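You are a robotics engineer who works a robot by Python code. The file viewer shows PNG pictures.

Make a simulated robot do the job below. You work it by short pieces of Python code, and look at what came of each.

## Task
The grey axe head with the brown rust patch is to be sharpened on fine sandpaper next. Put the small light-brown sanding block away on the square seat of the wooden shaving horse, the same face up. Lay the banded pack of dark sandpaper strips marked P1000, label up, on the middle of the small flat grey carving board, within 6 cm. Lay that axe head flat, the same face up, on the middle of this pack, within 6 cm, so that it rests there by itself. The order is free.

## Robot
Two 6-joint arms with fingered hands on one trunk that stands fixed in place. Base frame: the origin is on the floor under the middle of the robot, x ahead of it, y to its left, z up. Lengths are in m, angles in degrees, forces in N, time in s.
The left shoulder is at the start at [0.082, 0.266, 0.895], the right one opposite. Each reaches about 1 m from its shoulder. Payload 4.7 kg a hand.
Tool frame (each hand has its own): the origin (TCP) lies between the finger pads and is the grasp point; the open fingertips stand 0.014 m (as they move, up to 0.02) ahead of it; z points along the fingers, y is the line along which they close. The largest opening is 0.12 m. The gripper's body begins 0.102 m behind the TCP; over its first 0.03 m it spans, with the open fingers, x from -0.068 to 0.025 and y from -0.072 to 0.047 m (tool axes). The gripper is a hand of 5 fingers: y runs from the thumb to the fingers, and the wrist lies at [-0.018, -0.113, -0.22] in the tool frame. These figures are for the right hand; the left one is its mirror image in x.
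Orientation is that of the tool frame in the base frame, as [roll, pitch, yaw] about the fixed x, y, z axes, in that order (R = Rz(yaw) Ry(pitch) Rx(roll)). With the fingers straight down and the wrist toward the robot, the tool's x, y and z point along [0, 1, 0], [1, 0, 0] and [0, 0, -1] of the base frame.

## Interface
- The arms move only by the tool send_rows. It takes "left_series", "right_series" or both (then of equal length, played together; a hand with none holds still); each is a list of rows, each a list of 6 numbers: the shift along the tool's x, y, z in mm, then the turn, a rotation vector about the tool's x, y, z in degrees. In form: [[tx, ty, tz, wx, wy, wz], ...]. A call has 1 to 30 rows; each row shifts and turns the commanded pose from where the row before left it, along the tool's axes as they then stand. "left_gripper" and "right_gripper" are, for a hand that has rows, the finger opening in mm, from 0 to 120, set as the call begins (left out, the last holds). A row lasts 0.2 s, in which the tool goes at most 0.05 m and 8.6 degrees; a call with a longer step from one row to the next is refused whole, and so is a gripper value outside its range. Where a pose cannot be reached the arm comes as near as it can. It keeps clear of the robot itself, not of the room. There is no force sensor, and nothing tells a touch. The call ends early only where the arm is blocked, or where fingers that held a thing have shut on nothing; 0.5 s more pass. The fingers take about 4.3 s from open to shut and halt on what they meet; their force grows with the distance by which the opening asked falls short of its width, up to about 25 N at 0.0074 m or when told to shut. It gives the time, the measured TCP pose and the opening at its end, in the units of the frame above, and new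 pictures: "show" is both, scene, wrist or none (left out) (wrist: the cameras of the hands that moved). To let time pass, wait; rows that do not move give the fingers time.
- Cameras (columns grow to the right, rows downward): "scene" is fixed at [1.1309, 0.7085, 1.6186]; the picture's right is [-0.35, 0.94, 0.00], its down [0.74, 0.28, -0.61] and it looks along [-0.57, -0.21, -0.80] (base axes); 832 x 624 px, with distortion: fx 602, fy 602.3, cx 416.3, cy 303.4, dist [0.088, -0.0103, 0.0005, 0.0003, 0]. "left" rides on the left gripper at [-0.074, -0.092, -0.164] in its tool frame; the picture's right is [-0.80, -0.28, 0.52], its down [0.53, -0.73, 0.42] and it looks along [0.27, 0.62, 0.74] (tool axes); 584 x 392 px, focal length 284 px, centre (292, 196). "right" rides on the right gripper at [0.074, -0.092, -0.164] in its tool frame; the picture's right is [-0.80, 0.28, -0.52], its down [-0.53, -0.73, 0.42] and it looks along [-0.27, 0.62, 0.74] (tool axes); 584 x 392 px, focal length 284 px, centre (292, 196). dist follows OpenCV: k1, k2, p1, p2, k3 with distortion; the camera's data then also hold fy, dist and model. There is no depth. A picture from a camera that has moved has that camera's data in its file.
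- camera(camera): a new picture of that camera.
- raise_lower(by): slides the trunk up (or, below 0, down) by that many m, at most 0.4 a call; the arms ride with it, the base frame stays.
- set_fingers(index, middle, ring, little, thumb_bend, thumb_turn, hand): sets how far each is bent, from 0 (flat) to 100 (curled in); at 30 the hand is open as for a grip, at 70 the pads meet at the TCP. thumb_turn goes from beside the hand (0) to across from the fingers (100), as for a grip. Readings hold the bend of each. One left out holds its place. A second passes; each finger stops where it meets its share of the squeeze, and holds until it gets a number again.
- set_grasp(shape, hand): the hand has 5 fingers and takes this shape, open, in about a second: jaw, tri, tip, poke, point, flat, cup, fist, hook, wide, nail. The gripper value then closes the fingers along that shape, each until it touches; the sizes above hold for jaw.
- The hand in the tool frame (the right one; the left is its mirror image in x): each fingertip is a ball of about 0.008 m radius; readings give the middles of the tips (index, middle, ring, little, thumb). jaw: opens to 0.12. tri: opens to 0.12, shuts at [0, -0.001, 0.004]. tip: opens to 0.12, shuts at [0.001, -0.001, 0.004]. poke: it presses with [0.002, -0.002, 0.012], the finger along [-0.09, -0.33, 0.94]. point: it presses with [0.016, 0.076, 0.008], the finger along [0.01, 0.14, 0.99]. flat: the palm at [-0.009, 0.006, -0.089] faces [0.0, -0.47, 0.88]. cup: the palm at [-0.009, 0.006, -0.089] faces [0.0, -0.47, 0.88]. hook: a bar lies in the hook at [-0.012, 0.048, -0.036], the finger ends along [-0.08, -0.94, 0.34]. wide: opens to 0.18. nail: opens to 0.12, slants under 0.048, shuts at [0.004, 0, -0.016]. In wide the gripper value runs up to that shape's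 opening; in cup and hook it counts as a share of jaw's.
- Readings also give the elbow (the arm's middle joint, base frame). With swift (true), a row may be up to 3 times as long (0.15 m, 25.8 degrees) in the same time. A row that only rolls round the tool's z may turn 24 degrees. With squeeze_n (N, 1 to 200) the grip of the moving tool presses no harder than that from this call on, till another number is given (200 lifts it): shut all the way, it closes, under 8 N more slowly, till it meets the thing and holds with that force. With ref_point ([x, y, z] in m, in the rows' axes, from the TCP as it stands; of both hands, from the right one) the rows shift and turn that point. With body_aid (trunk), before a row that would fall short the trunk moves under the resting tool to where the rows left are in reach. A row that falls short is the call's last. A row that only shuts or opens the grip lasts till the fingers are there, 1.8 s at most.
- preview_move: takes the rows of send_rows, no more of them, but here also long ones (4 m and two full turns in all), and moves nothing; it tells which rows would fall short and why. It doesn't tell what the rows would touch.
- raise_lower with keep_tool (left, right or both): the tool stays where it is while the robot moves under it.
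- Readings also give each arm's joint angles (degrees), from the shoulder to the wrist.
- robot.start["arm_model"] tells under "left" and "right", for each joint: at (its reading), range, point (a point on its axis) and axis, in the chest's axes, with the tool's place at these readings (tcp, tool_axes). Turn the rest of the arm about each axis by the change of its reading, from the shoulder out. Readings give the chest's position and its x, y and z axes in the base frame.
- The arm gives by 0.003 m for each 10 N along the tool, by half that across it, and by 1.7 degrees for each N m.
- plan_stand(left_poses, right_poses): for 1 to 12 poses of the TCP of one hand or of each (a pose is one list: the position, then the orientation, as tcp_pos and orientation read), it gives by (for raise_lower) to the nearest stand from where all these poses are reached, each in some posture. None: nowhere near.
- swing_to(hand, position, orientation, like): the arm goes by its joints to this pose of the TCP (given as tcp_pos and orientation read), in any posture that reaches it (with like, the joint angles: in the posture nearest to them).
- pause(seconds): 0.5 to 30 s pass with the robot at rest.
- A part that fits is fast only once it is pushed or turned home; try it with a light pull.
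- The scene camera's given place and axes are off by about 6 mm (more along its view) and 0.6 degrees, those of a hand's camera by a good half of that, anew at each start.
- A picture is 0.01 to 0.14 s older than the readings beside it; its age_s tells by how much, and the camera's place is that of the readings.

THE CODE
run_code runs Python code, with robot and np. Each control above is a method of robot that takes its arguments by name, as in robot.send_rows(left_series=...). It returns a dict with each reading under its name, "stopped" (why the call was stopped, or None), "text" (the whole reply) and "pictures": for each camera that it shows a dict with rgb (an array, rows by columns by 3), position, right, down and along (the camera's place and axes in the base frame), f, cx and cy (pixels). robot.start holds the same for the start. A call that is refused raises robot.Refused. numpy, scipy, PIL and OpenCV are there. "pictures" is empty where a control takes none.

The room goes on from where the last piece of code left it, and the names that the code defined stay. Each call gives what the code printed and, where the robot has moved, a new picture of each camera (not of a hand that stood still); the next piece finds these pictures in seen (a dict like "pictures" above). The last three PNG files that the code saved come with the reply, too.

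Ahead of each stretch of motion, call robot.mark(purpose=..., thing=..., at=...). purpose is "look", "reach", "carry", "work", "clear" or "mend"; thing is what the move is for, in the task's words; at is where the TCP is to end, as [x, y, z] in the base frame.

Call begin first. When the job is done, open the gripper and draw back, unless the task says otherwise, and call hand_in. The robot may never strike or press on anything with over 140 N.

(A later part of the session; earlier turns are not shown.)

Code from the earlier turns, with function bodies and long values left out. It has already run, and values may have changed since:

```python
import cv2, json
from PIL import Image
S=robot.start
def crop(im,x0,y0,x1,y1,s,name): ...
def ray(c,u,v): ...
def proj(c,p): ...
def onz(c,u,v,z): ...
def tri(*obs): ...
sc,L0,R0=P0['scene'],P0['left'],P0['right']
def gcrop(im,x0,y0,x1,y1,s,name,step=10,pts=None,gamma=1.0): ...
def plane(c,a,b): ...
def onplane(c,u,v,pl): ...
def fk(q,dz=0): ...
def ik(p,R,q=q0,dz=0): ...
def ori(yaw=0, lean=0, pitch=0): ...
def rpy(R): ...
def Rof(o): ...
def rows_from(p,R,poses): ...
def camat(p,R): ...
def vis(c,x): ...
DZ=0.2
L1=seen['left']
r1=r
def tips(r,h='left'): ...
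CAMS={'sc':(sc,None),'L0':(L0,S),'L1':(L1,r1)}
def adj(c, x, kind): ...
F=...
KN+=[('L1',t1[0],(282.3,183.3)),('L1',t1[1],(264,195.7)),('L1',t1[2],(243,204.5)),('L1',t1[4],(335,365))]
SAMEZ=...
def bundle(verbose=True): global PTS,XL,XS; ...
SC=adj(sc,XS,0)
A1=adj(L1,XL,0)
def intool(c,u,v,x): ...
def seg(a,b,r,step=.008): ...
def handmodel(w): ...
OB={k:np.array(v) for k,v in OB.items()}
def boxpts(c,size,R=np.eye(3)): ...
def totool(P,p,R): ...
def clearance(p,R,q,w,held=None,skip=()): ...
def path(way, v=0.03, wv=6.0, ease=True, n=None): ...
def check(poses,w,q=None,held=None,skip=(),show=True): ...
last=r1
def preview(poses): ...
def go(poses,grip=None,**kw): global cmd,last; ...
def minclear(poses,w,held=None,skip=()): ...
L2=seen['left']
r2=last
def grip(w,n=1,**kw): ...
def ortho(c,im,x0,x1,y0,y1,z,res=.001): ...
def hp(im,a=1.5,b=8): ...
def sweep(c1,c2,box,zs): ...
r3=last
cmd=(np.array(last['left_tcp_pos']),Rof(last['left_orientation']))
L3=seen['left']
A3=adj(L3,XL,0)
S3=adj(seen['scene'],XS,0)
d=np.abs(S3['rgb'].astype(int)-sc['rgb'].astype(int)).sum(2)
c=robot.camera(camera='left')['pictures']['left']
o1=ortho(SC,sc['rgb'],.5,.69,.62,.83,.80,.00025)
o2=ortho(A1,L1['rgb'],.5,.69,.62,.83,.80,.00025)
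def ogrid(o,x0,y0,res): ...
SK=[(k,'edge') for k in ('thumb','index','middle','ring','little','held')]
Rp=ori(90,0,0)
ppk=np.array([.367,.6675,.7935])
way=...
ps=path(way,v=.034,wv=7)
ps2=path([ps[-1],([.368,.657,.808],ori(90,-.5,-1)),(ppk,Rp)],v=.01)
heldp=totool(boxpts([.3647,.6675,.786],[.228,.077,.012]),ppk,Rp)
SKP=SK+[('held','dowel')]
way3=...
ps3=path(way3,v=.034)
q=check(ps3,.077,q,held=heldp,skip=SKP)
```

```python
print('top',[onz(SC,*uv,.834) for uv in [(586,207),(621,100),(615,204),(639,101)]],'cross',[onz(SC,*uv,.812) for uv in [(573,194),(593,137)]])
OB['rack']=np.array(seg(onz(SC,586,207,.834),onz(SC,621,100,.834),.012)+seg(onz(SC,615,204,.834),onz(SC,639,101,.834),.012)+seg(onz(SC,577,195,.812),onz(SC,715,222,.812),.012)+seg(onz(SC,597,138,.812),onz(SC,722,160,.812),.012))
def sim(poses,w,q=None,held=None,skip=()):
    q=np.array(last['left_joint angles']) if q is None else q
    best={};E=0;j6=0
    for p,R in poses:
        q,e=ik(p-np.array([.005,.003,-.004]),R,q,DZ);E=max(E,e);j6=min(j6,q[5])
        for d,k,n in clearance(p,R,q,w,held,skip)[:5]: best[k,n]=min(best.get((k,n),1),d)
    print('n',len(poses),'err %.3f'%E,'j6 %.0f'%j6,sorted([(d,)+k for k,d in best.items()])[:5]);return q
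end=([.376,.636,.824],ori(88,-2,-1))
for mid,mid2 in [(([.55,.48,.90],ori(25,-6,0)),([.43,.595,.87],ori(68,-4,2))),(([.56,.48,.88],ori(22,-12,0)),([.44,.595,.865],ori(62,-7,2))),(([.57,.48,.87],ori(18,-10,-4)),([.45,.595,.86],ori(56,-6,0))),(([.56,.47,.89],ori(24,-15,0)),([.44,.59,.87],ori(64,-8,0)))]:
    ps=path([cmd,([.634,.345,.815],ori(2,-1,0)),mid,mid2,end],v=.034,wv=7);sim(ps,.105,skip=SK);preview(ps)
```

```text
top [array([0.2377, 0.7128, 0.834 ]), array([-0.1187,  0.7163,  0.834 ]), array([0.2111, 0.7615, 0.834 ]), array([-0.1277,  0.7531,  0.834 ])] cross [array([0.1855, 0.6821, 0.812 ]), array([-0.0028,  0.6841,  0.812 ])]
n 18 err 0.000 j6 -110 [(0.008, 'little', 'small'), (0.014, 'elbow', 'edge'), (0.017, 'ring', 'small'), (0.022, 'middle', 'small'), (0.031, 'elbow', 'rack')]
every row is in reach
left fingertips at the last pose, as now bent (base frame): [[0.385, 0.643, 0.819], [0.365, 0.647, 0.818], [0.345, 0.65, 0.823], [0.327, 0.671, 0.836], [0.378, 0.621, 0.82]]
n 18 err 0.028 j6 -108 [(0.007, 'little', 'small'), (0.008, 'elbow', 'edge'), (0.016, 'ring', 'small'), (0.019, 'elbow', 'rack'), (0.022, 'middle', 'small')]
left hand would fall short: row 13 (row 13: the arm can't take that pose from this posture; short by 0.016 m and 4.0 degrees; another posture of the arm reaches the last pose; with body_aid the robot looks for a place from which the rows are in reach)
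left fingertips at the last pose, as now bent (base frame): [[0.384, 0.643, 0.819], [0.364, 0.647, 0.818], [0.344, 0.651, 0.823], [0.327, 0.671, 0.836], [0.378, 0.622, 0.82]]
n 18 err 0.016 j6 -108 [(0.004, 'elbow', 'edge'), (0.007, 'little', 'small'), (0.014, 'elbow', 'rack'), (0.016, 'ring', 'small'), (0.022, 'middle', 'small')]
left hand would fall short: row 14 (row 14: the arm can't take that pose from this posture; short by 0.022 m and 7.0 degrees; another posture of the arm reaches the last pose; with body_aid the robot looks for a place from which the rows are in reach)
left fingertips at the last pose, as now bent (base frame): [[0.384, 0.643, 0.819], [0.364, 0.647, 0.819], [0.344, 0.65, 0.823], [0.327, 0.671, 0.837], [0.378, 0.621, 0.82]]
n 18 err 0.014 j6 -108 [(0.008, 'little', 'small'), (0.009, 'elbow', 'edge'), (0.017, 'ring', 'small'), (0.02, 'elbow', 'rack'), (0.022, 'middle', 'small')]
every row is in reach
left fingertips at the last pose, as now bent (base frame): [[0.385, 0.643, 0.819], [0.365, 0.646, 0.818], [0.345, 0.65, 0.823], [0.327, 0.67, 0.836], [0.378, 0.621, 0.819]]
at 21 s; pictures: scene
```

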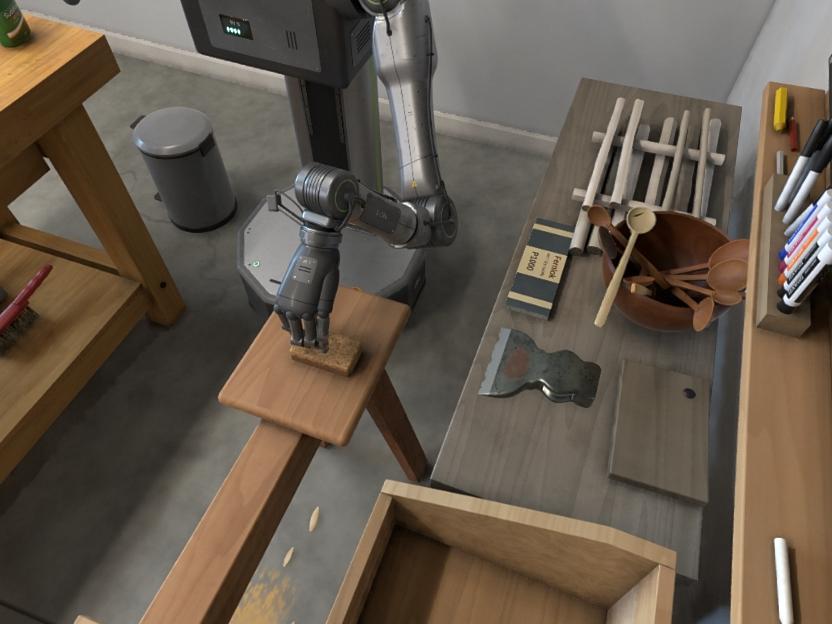

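```python
end=([.380,.620,.826],ori(88,-1,0))
C=[(([.636,.34,.825],ori(2,-2,0)),([.58,.46,.92],ori(24,-10,0)),([.44,.575,.875],ori(68,-4,2))),
(([.642,.345,.825],ori(2,-2,0)),([.61,.47,.91],ori(24,-8,0)),([.46,.572,.875],ori(65,-4,2))),
(([.642,.345,.825],ori(2,-2,0)),([.60,.47,.93],ori(22,-8,0)),([.46,.572,.89],ori(64,-4,2)))]
PS=[]
for c in C:
    ps=path([cmd,*c,end],v=.036,wv=7);sim(ps,.105,skip=SK);preview(ps);PS.append(ps)
```

```text
n 18 err 0.000 j6 -110 [(0.022, 'little', 'small'), (0.025, 'elbow', 'edge'), (0.029, 'ring', 'small'), (0.031, 'elbow', 'small'), (0.035, 'middle', 'small')]
every row is in reach
left fingertips at the last pose, as now bent (base frame): [[0.388, 0.627, 0.821], [0.369, 0.63, 0.82], [0.349, 0.634, 0.825], [0.331, 0.655, 0.839], [0.382, 0.605, 0.822]]
n 17 err 0.000 j6 -110 [(0.022, 'little', 'small'), (0.026, 'elbow', 'edge'), (0.029, 'ring', 'small'), (0.03, 'elbow', 'small'), (0.035, 'middle', 'small')]
every row is in reach
left fingertips at the last pose, as now bent (base frame): [[0.388, 0.627, 0.821], [0.368, 0.631, 0.821], [0.348, 0.634, 0.825], [0.331, 0.655, 0.839], [0.382, 0.605, 0.822]]
n 18 err 0.000 j6 -110 [(0.021, 'little', 'small'), (0.026, 'elbow', 'small'), (0.029, 'elbow', 'edge'), (0.029, 'ring', 'small'), (0.035, 'middle', 'small')]
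every row is in reach
left fingertips at the last pose, as now bent (base frame): [[0.388, 0.627, 0.821], [0.369, 0.631, 0.821], [0.349, 0.634, 0.825], [0.331, 0.655, 0.839], [0.382, 0.605, 0.822]]
at 21 s; pictures: scene
```

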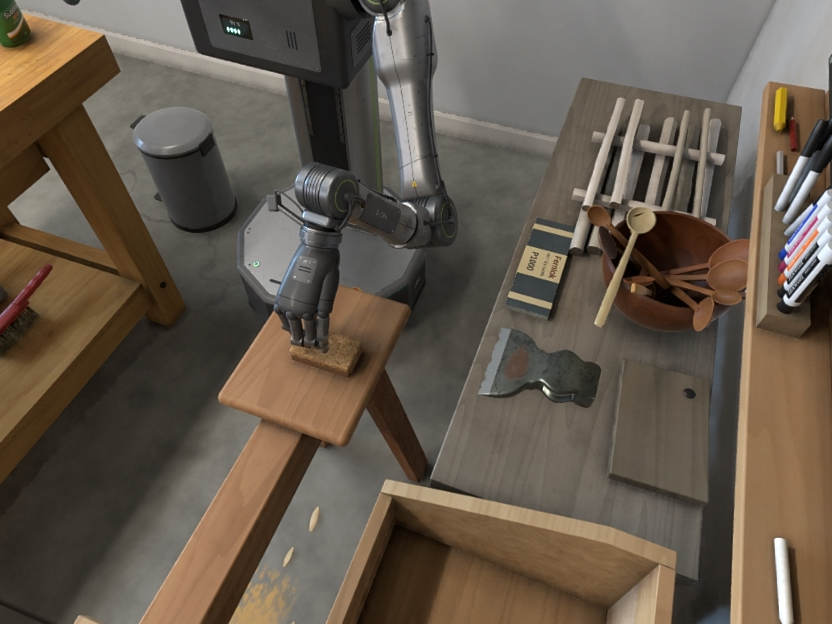

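```python
robot.mark(purpose='reach',thing='banded pack of dark sandpaper strips marked P1000',at=[0.367,0.6675,0.7935])
r4=go(PS[1],grip=104,squeeze_n=200)
print(r4['left_fingertips'],r4['left_bend'])
```

```text
stopped None t 25.6 tcp [0.3803, 0.6193, 0.8243] [179.7, 1.2, 177.9] cmd [0.38  0.62  0.826] [180.   1. 178.] w 0.1051 q [-5.8, 85.9, 0.0, 133.1, 52.2, -110.5, 124.2] chest [0.0036, 0.0038, 1.0912]
[[-0.0067, 0.0619, 0.0052], [0.0132, 0.0604, 0.0049], [0.033, 0.0613, 0.0001], [0.0519, 0.0612, -0.019], [0.0001, -0.0604, 0.004]] [35.0, 35.0, 36.0, 35.0, 35.0, 98.0]
at 26 s; pictures: scene, left
```

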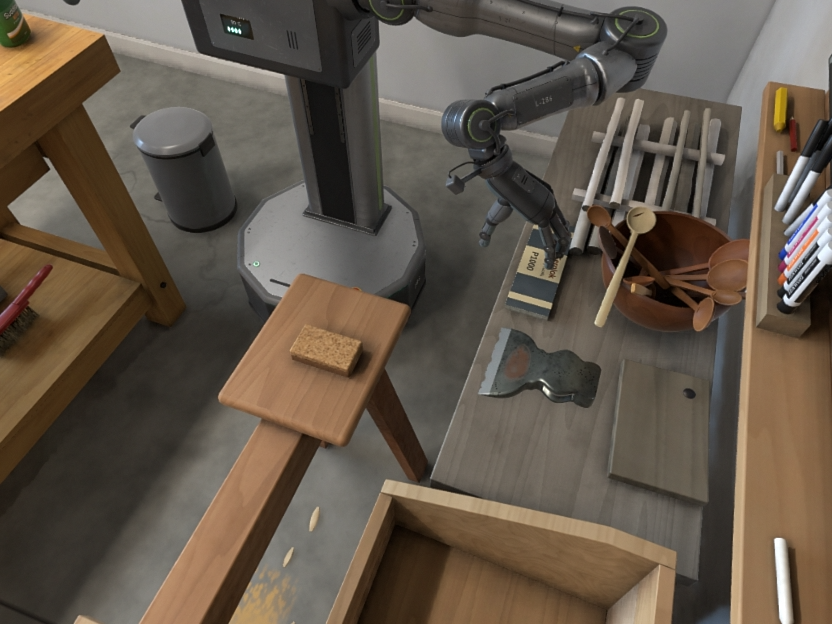

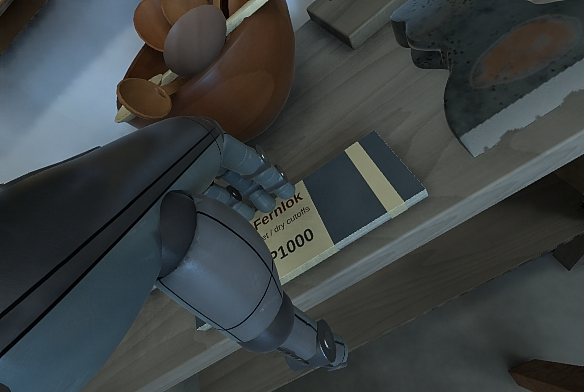

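```python
L4=robot.camera(camera='left')['pictures']['left'];A4=adj(L4,XL,0);print(L4['position'],seen['left']['position'],camat(np.array(r4['left_tcp_pos']),Rof(r4['left_orientation']))['position'])
pk=[[.4784,.7053,.792],[.4785,.6295,.792],[.4785,.6295,.78],[.2514,.6291,.792]]
gcrop(L4['rgb'],270,115,445,290,6,'a.png',gamma=.6,pts=[proj(A4,p) for p in pk+list(PTS.values())])
gcrop(L4['rgb'],100,0,300,140,6,'b.png',gamma=.6,pts=[proj(A4,p[:3]) for p in OB['small']])
gcrop(L4['rgb'],380,0,584,165,6,'c.png',gamma=.5,pts=[proj(A4,p) for p in PTS.values()])
```

```text
[0.4493 0.5259 0.9911] [0.4493 0.5259 0.9911] [0.4443 0.5252 0.991 ]
at 26 s; pictures: a.png, b.png, c.png
```

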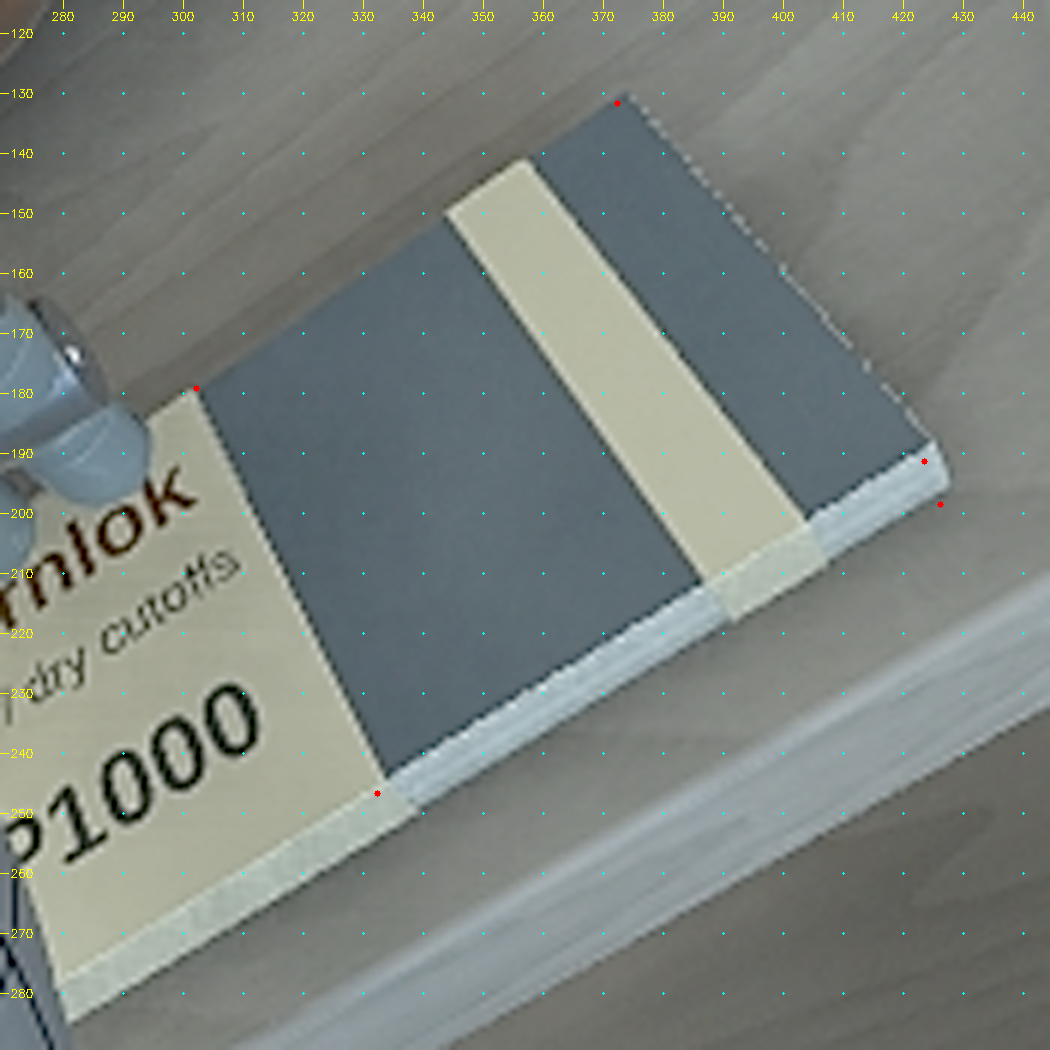

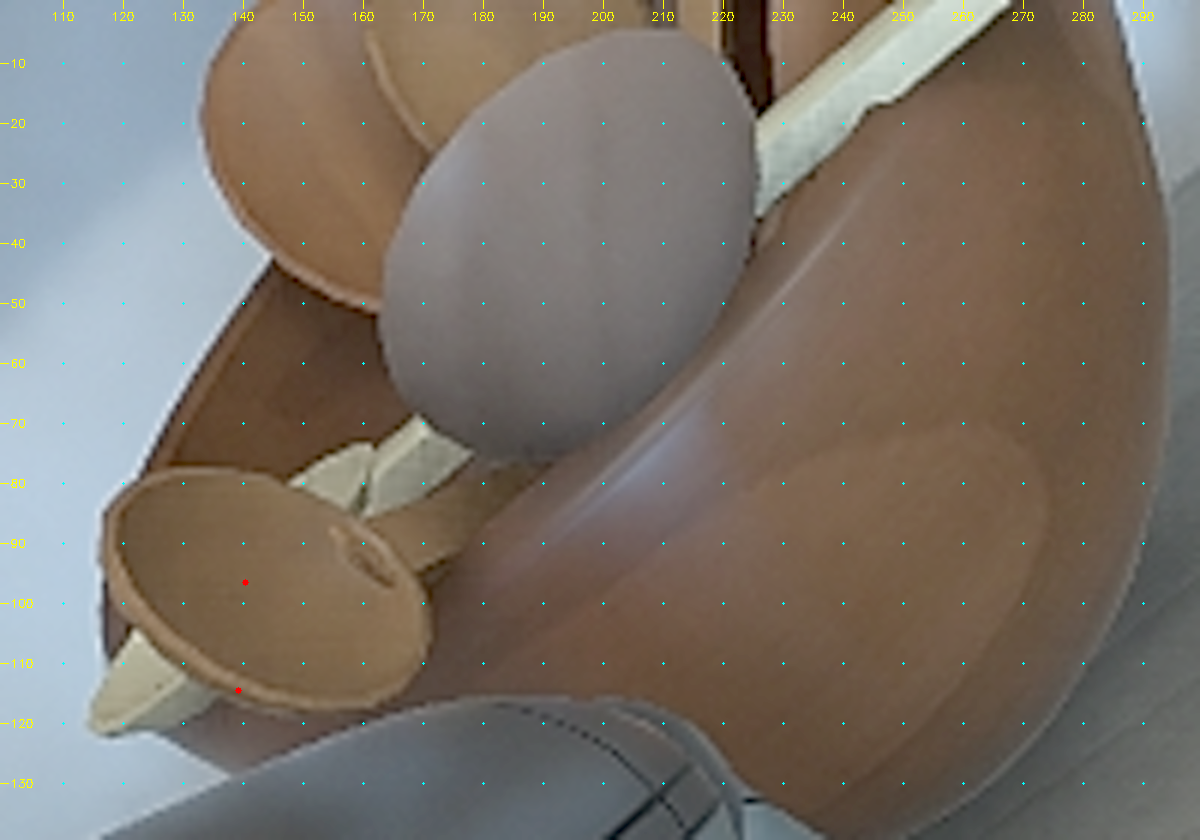

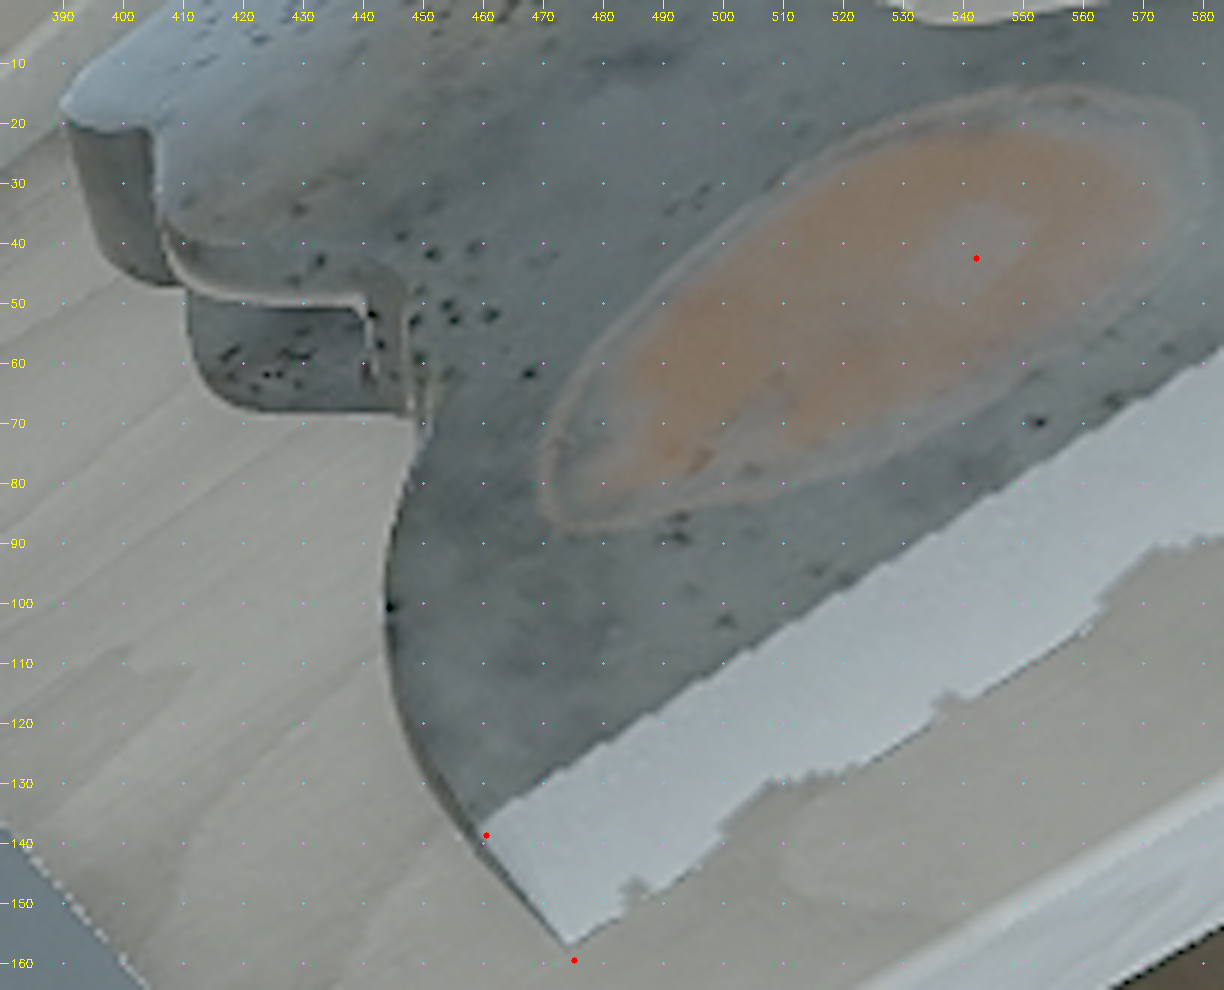

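```python
for c,r_ in ((L0,S),(L1,r1),(L2,r2),(L3,r3),(L4,r4)):
    R=Rof(r_['left_orientation']);print(c['position']-(np.array(r_['left_tcp_pos'])+R@[-.074,-.092,-.164]),R.T@c['along'],R.T@c['right'])
CAMS['L2']=(L2,r2);CAMS['L4']=(L4,r4)
for n,uv in {'bd++':(365,151.5),'bd+-':(458,266.5),'bd+-b':(461,273),'bd--':(244,387.5),'bl++':(341,210.5),'tb++':(468.5,98)}.items(): F[n]['L2']=uv
for n,uv in {'lb++':(301.7,178.3),'lb+-':(333.8,244),'ax-':(474.5,157),'axb-':(459.5,137.3),'rust':(541.5,42)}.items(): F[n]['L4']=uv
F['pk++']=dict(sc=(548,316),L4=(374,129.7));F['pk+-']=dict(sc=(505,303.5),L4=(425,187.8))
F['bn1']=dict(sc=(552.5,303),L4=(343.7,149.7));F['bn2']=dict(sc=(551,309.3),L4=(356.8,140.6));F['bn3']=dict(sc=(509,290.5),L4=(386.8,211.3));F['bn4']=dict(sc=(507,296.5),L4=(404,200.7))
SAMEZ+=[('pk++','pk+-'),('pk++','lb++'),('bn1','bn2'),('bn3','bn4'),('bn1','bn3'),('bn1','lb++')]
t2=tips(r2);KN+=[('sc',t2[0],(698,431.5)),('sc',t2[4],(616.5,400.8))]
bundle()
SC=adj(sc,XS,0);A0,A1,A2,A3,A4=[adj(c,XL,0) for c in (L0,L1,L2,L3,L4)]
def vert(c,top,uv):
    o,d=ray(c,*uv);t=((top-o)[:2]@d[:2])/(d[:2]@d[:2]);return o+t*d
print('pack bottom',vert(A4,PTS['pk+-'],(428,195.3)),vert(A4,PTS['bn3'],(391.5,218.7)),vert(A4,PTS['lb+-'],(339.5,249.7)))
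print('small',tri((SC,598,215),(A4,143,97)),tri((SC,608,225),(A4,162,93)),'dark',tri((SC,607,241),(A4,194,41)))
print('table',sweep(SC,A4,(.43,.53,.715,.76),np.arange(.76,.80,.0005)),sweep(SC,A4,(.485,.52,.62,.75),np.arange(.76,.80,.0005)),'label',sweep(SC,A4,(.35,.395,.635,.695),np.arange(.78,.81,.0005)),sweep(A1,A4,(.35,.39,.635,.69),np.arange(.78,.81,.0005)))
print('pack',[onz(SC,*uv,PTS['pk++'][2]) for uv in [(536.5,217),(577,227),(548,316),(505,303.5)]])
```

```text
[0.0012 0.0031 0.0017] [0.2645 0.6204 0.7384] [-0.805  -0.2795  0.5232]
[-0.0006 -0.0008  0.0005] [0.265  0.6229 0.736 ] [-0.8044 -0.278   0.525 ]
[0.0011 0.0007 0.0013] [0.2658 0.6222 0.7364] [-0.8052 -0.2767  0.5244]
[0.0005 0.0009 0.0018] [0.266  0.6218 0.7366] [-0.804  -0.2784  0.5253]
[0.0019 0.002  0.0018] [0.2664 0.6196 0.7383] [-0.804  -0.2798  0.5248]
scene [-0.0029 -0.0036 -0.0072] [0.161  0.277  0.0019] left [-0.0015  0.0021  0.0018] [0.2469 0.005  0.2313] rms 0.5844157211451718
hole [0.5546 0.9369 0.8017] [0.001  0.0011 0.0013]
bd++ [0.7156 0.9746 0.8005] [0.0007 0.001  0.0013]
bd+- [0.7222 0.8474 0.8006] [0.0006 0.0006 0.0012]
bd+-b [0.7218 0.8478 0.7801] [0.0006 0.0006 0.0014]
bd-- [0.5268 0.8379 0.8013] [0.001  0.0006 0.0012]
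bl++ [0.6753 0.9156 0.8289] [0.0007 0.0009 0.0012]
bl+- [0.6755 0.8552 0.8289] [0.0009 0.001  0.0012]
bl-+ [0.5673 0.9153 0.8292] [0.001  0.0011 0.0013]
bl-- [0.5673 0.854  0.8292] [0.001  0.001  0.0012]
bl+-b [0.6735 0.855  0.8016] [0.001  0.0011 0.0016]
ax+ [0.6589 0.6356 0.7828] [0.0008 0.0008 0.0016]
ax- [0.5218 0.6356 0.7822] [0.0006 0.0007 0.0014]
axb+ [0.6567 0.6524 0.7889] [0.0008 0.0009 0.0017]
axb- [0.5234 0.653  0.788 ] [0.0006 0.0008 0.0013]
rust [0.6055 0.6784 0.796 ] [0.0007 0.0007 0.0011]
lb-+ [0.3313 0.7061 0.7932] [0.0013 0.001  0.0015]
lb+- [0.4014 0.6299 0.7931] [0.0007 0.0007 0.0012]
lb++ [0.4027 0.706  0.7934] [0.0007 0.0009 0.001 ]
tb+- [0.8143 0.6122 0.7791] [0.0009 0.0008 0.0013]
tb++ [0.8149 0.974  0.7797] [0.0007 0.0009 0.0012]
spoontip [0.5561 0.7764 0.9054] [0.0008 0.001  0.0013]
stick [0.5453 0.8009 0.988 ] [0.0008 0.0011 0.001 ]
spb1 [0.5073 0.9067 0.9336] [0.0012 0.0013 0.0014]
spb1root [0.4869 0.9015 0.9185] [0.0009 0.0011 0.0012]
pk++ [0.4803 0.7044 0.7934] [0.0007 0.001  0.0011]
pk+- [0.4802 0.6297 0.7936] [0.0006 0.0008 0.0012]
bn1 [0.4493 0.7057 0.7932] [0.0007 0.001  0.001 ]
bn2 [0.4633 0.7061 0.7928] [0.0007 0.001  0.0012]
bn3 [0.4491 0.6295 0.7937] [0.0006 0.0008 0.0011]
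bn4 [0.4634 0.6295 0.7939] [0.0006 0.0008 0.0013]
pack bottom [0.4804 0.6296 0.7814] [0.449  0.6295 0.7799] [0.4013 0.6298 0.7802]
small (array([0.3556, 0.7344, 0.9269]), [0.0008, 0.0008]) (array([0.3593, 0.7542, 0.9141]), [0.001, 0.001]) dark (array([0.4049, 0.7583, 0.9237]), [0.0005, 0.0005])
table (0.7835, 0.524) (0.7825, 0.863) label (0.794, 0.935) (0.796, 0.975)
pack [array([0.2524, 0.6296, 0.7934]), array([0.252 , 0.7084, 0.7934]), array([0.4797, 0.7052, 0.7934]), array([0.4796, 0.6295, 0.7934])]
at 26 s; pictures: none, as the robot has not moved
```

```python
def disc(c,u,v,a,b,r=.003):
    u=np.array(u,float)/np.linalg.norm(u);v=np.array(v,float);v-=u*(u@v);v/=np.linalg.norm(v)
    return [np.r_[np.array(c)+s*(a*np.cos(t)*u+b*np.sin(t)*v),r+(1-s)*.005] for t in np.linspace(0,6.28,24) for s in (1,.5,0)]
OB['small']=np.array(disc([.3556,.7344,.927],[-.0037,-.02,.013],[1,0,0],.023,.016,.004))
OB['dark']=np.array(disc([.405,.758,.9237],[1,.45,0],[0,0,1],.033,.022,.006))
r=robot.set_grasp(shape='tri',hand='left');last=r;print(r['left_fingertips'],r['left_width'],r['left_tcp_pos'],r['left_orientation'])
Rp=ori(90,0,0);ppk=np.array([.3675,.6675,.7945])
ps2=path([cmd,([.372,.650,.814],ori(89.5,0,-2)),([.368,.663,.806],ori(90,0,-1.5)),(ppk,Rp)],v=.012);q=check(ps2,.115,skip=SK);preview(ps2)
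```

```text
[[-0.0103, 0.0674, 0.0041], [0.0095, 0.0675, 0.0053], [0.0304, -0.0094, -0.0629], [0.0439, -0.0114, -0.0668], [-0.0001, -0.0689, 0.0025]] 0.1158 [0.3804, 0.6194, 0.8244] [179.6, 1.2, 177.9]
[0.379 0.623 0.825] [  -7.   87.  133.   53. -109.  125.]  [(0.04, 'ring', 'small'), (0.042, 'little', 'dowel')]
[0.378 0.63  0.823] [  -8.   88.  132.   53. -108.  125.]  [(0.037, 'little', 'dowel'), (0.037, 'ring', 'small')]
[0.375 0.639 0.819] [  -9.   88.  131.   52. -107.  124.]  [(0.031, 'little', 'dowel'), (0.032, 'middle', 'bowl')]
[0.373 0.648 0.815] [ -11.   89.  130.   51. -106.  124.]  [(0.024, 'middle', 'bowl'), (0.025, 'little', 'dowel')]
[0.37  0.657 0.811] [ -13.   91.  129.   51. -103.  125.]  [(0.017, 'middle', 'bowl'), (0.02, 'little', 'dowel')]
[0.368 0.664 0.805] [ -15.   92.  128.   52. -100.  125.]  [(0.014, 'little', 'dowel'), (0.014, 'middle', 'bowl')]
[0.368 0.667 0.798] [-16.  92. 127.  52. -98. 125.]  [(0.009, 'little', 'dowel'), (0.013, 'middle', 'bowl')]
[0.368 0.668 0.794] [-16.  91. 126.  52. -97. 124.]  [(0.006, 'little', 'dowel'), (0.012, 'middle', 'bowl')]
every row is in reach
left fingertips at the last pose, as now bent (base frame): [[0.378, 0.736, 0.79], [0.358, 0.736, 0.789], [0.338, 0.659, 0.857], [0.325, 0.657, 0.862], [0.368, 0.599, 0.791]]
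at 26 s; pictures: scene, left
```

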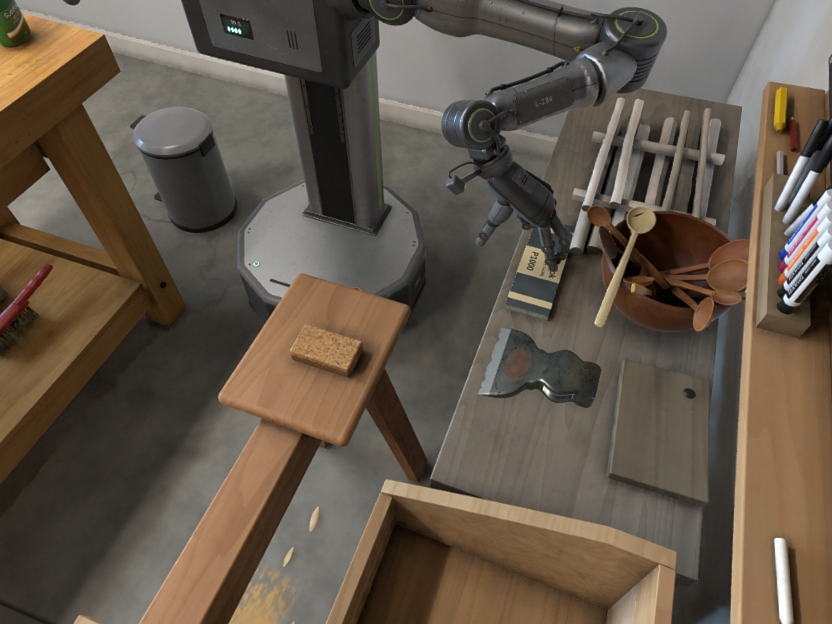

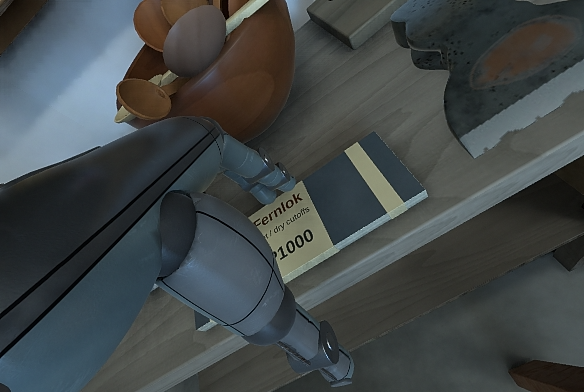

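```python
_hm=handmodel
def handmodel(w):
    M=_hm(w)
    for n,x in (('ring',.033),('little',.052)):
        M[n]=np.array(seg([x,.038,-.093],[x,.035,-.045],.012)+seg([x,.035,-.045],[x-.003,.005,-.045],.01)+seg([x-.003,.005,-.045],[x-.005,-.01,-.064],.009))
    return M
ppk=np.array([.366,.6677,.7945])
ps2=path([cmd,([.372,.650,.814],ori(89.5,0,-1)),([.367,.663,.807],ori(90,0,-1)),(ppk,Rp)],v=.013)
r5=go(ps2,grip=94);print(r5['left_fingertips'])
```

```text
stopped None t 28.3 tcp [0.3668, 0.6684, 0.7944] [179.6, 0.2, 179.8] cmd [0.366  0.6677 0.7945] [180.   0. 180.] w 0.0912 q [-16.2, 91.2, 0.0, 126.5, 50.8, -97.5, 124.5] chest [0.0033, 0.0038, 1.0912]
[[-0.0114, 0.0546, 0.0046], [0.011, 0.0554, 0.0036], [0.0307, -0.0091, -0.0654], [0.0423, -0.0094, -0.0726], [0.0007, -0.0563, 0.0027]]
at 28 s; pictures: scene, left
```

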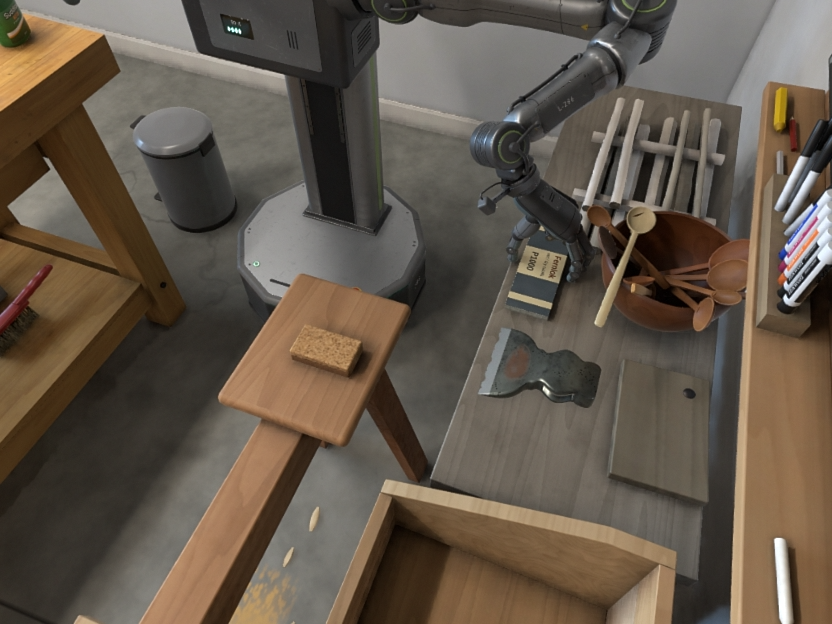

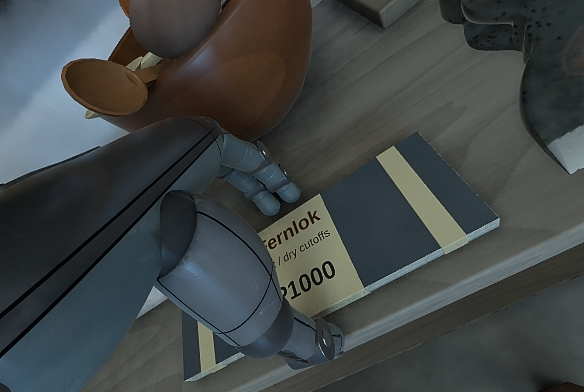

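```python
L5=seen['left'];A5=adj(L5,XL,0);S5=adj(seen['scene'],XS,0)
gcrop(L5['rgb'],170,120,510,392,3.5,'a.png',gamma=.6,pts=[proj(A5,p) for p in list(PTS.values())+tips(r5)])
gcrop(S5['rgb'],495,215,600,300,11,'b.png',gamma=.6,pts=[proj(SC,p) for p in tips(r5)])
print(sweep(S5,A5,(.36,.39,.645,.695),np.arange(.78,.81,.0005)),sweep(S5,A5,(.43,.50,.715,.75),np.arange(.76,.80,.0005)))
R=Rof(r5['left_orientation']);print(L5['position']-(np.array(r5['left_tcp_pos'])+R@[-.074,-.092,-.164]),tips(r5))
```

```text
(0.794, 0.914) (0.7825, 0.938)
[0.0015 0.0021 0.0016] [array([0.3784, 0.723 , 0.7902]), array([0.356 , 0.7239, 0.7911]), array([0.3358, 0.659 , 0.8596]), array([0.3242, 0.6586, 0.8668]), array([0.3659, 0.6121, 0.7913])]
at 28 s; pictures: a.png, b.png
```

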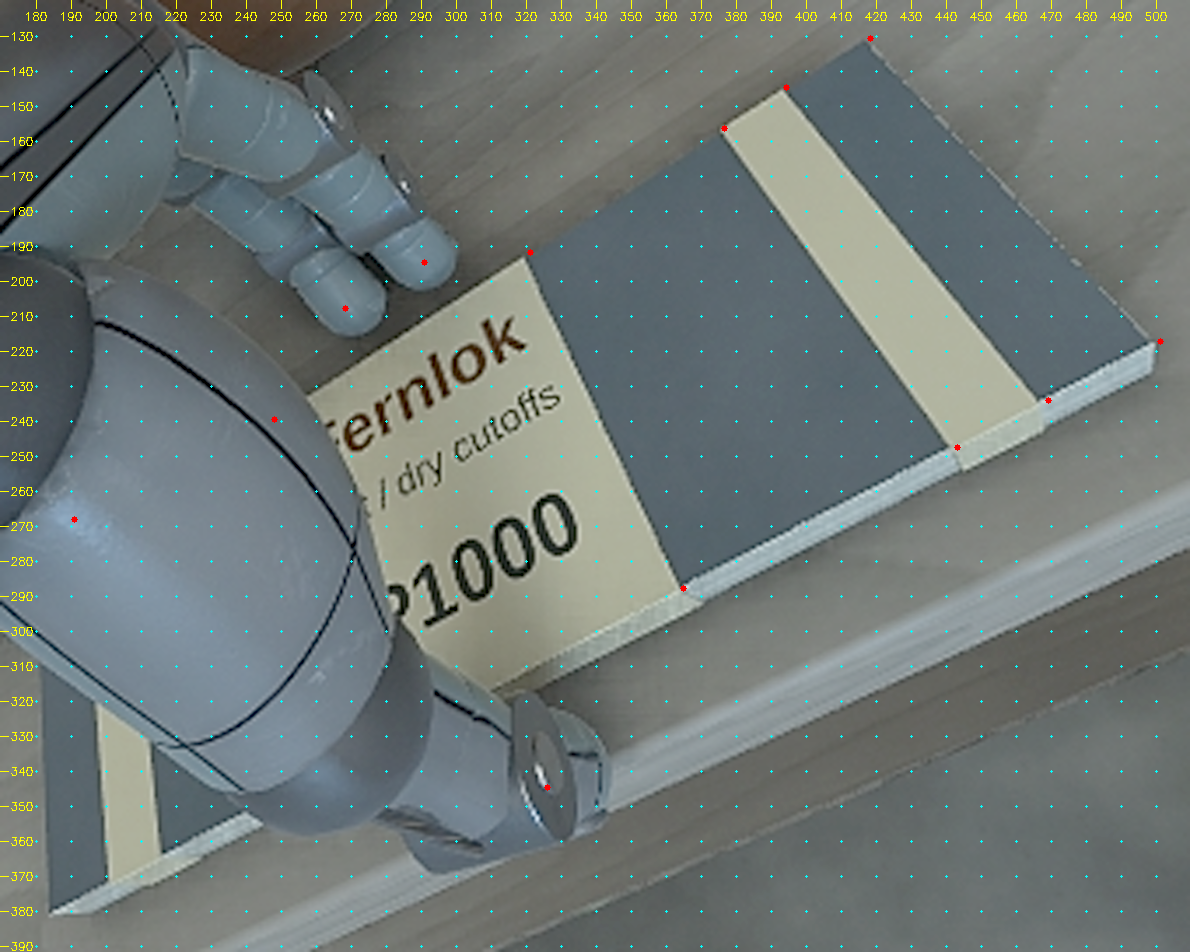

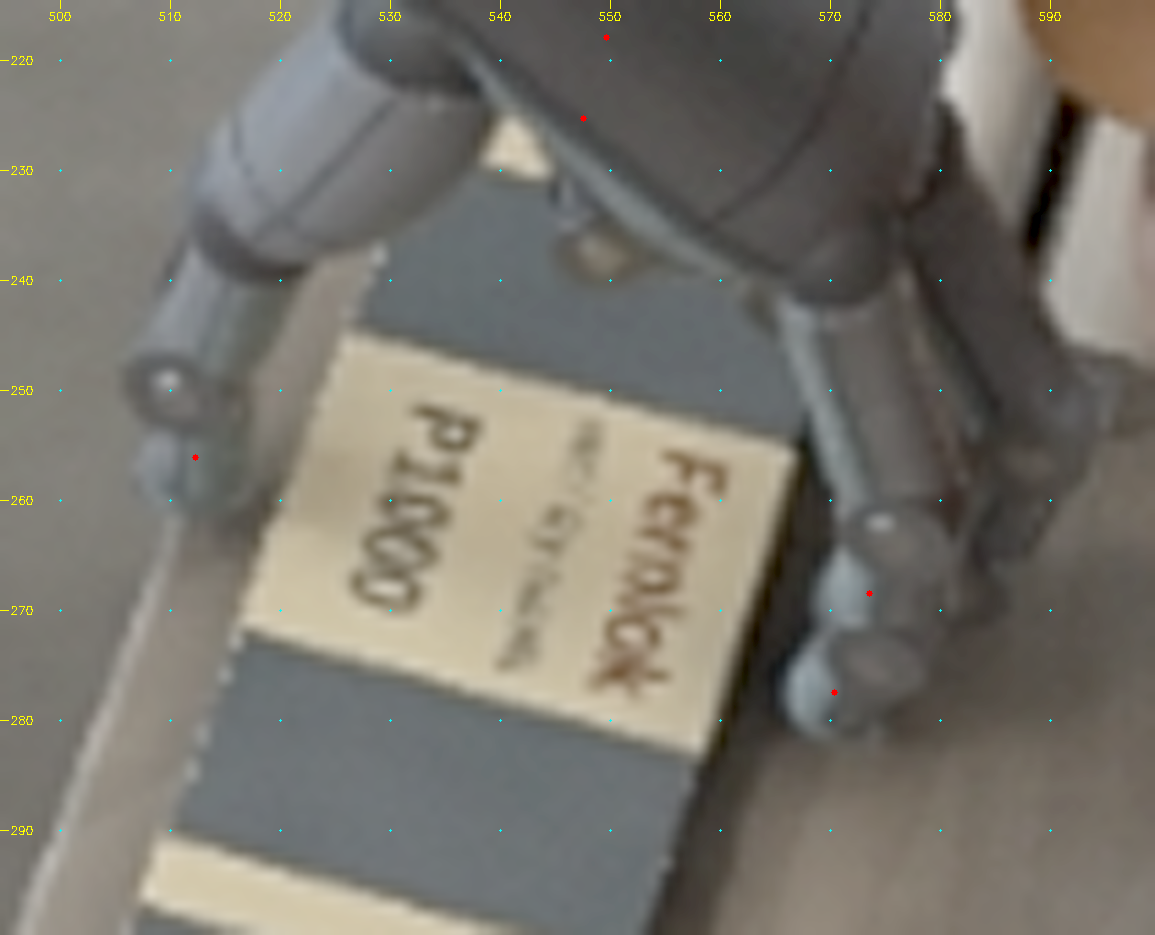

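```python
ppk=np.array([.366,.6677,.792])
go([(ppk+[0,0,.001],Rp),(ppk,Rp),(ppk,Rp),(ppk,Rp),(ppk,Rp)],grip=0)
r6=last;print(r6['left_fingertips'],r6['left_bend'])
```

```text
stopped None t 29.9 tcp [0.369, 0.6688, 0.794] [179.7, 0.3, 179.8] cmd [0.366  0.6677 0.792 ] [180.   0. 180.] w 0.0707 q [-15.9, 90.7, 0.0, 126.3, 50.4, -97.8, 124.0] chest [0.0026, 0.0026, 1.0914]
[[-0.0103, 0.0435, 0.005], [0.0108, 0.0434, 0.0041], [0.0299, -0.0089, -0.068], [0.0437, -0.0099, -0.0758], [0.0008, -0.047, 0.0034]] [47.0, 47.0, 96.0, 98.0, 46.0, 100.0]
at 30 s; pictures: scene, left
```

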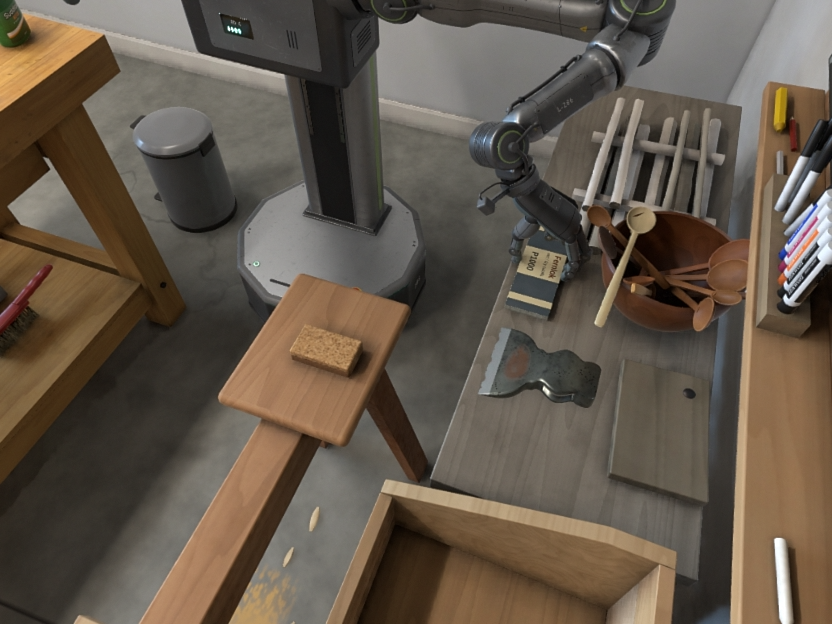

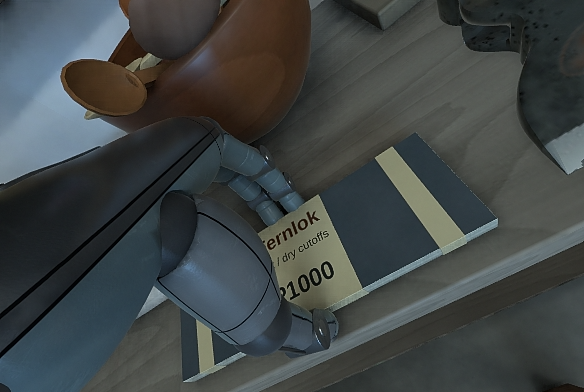

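```python
L6=seen['left']
robot.mark(purpose='carry',thing='banded pack of dark sandpaper strips marked P1000',at=[0.623,0.903,0.815])
r7=go([(np.array([.367,.6655,.7945]),Rp),(np.array([.369,.662,.799]),Rp),(np.array([.373,.657,.805]),Rp)]);print(r7['left_fingertips'])
L7=robot.camera(camera='left')['pictures']['left']
import time;time.sleep(1.0)
L7b=robot.camera(camera='left')['pictures']['left']
def cr(c): return (255*(cv2.resize(c['rgb'][120:392,170:520],None,fx=3,fy=3,interpolation=cv2.INTER_CUBIC)/255.)**.6).astype(np.uint8)
Image.fromarray(cr(L6)).save('a.png');Image.fromarray(cr(L7)).save('b.png');Image.fromarray(cr(L7b)).save('c.png')
```

```text
stopped None t 31.3 tcp [0.3741, 0.6569, 0.8042] [179.6, 0.3, 179.9] cmd [0.373 0.657 0.805] [180.   0. 180.] w 0.0673 q [-12.2, 89.0, 0.0, 127.6, 51.2, -102.2, 123.5] chest [0.0045, 0.0027, 1.0901]
[[-0.0111, 0.0423, 0.0051], [0.0108, 0.0434, 0.0041], [0.0302, -0.0054, -0.0775], [0.0439, -0.0062, -0.084], [0.0005, -0.046, 0.003]]
at 31 s; pictures: scene, left, a.png, b.png, c.png
```

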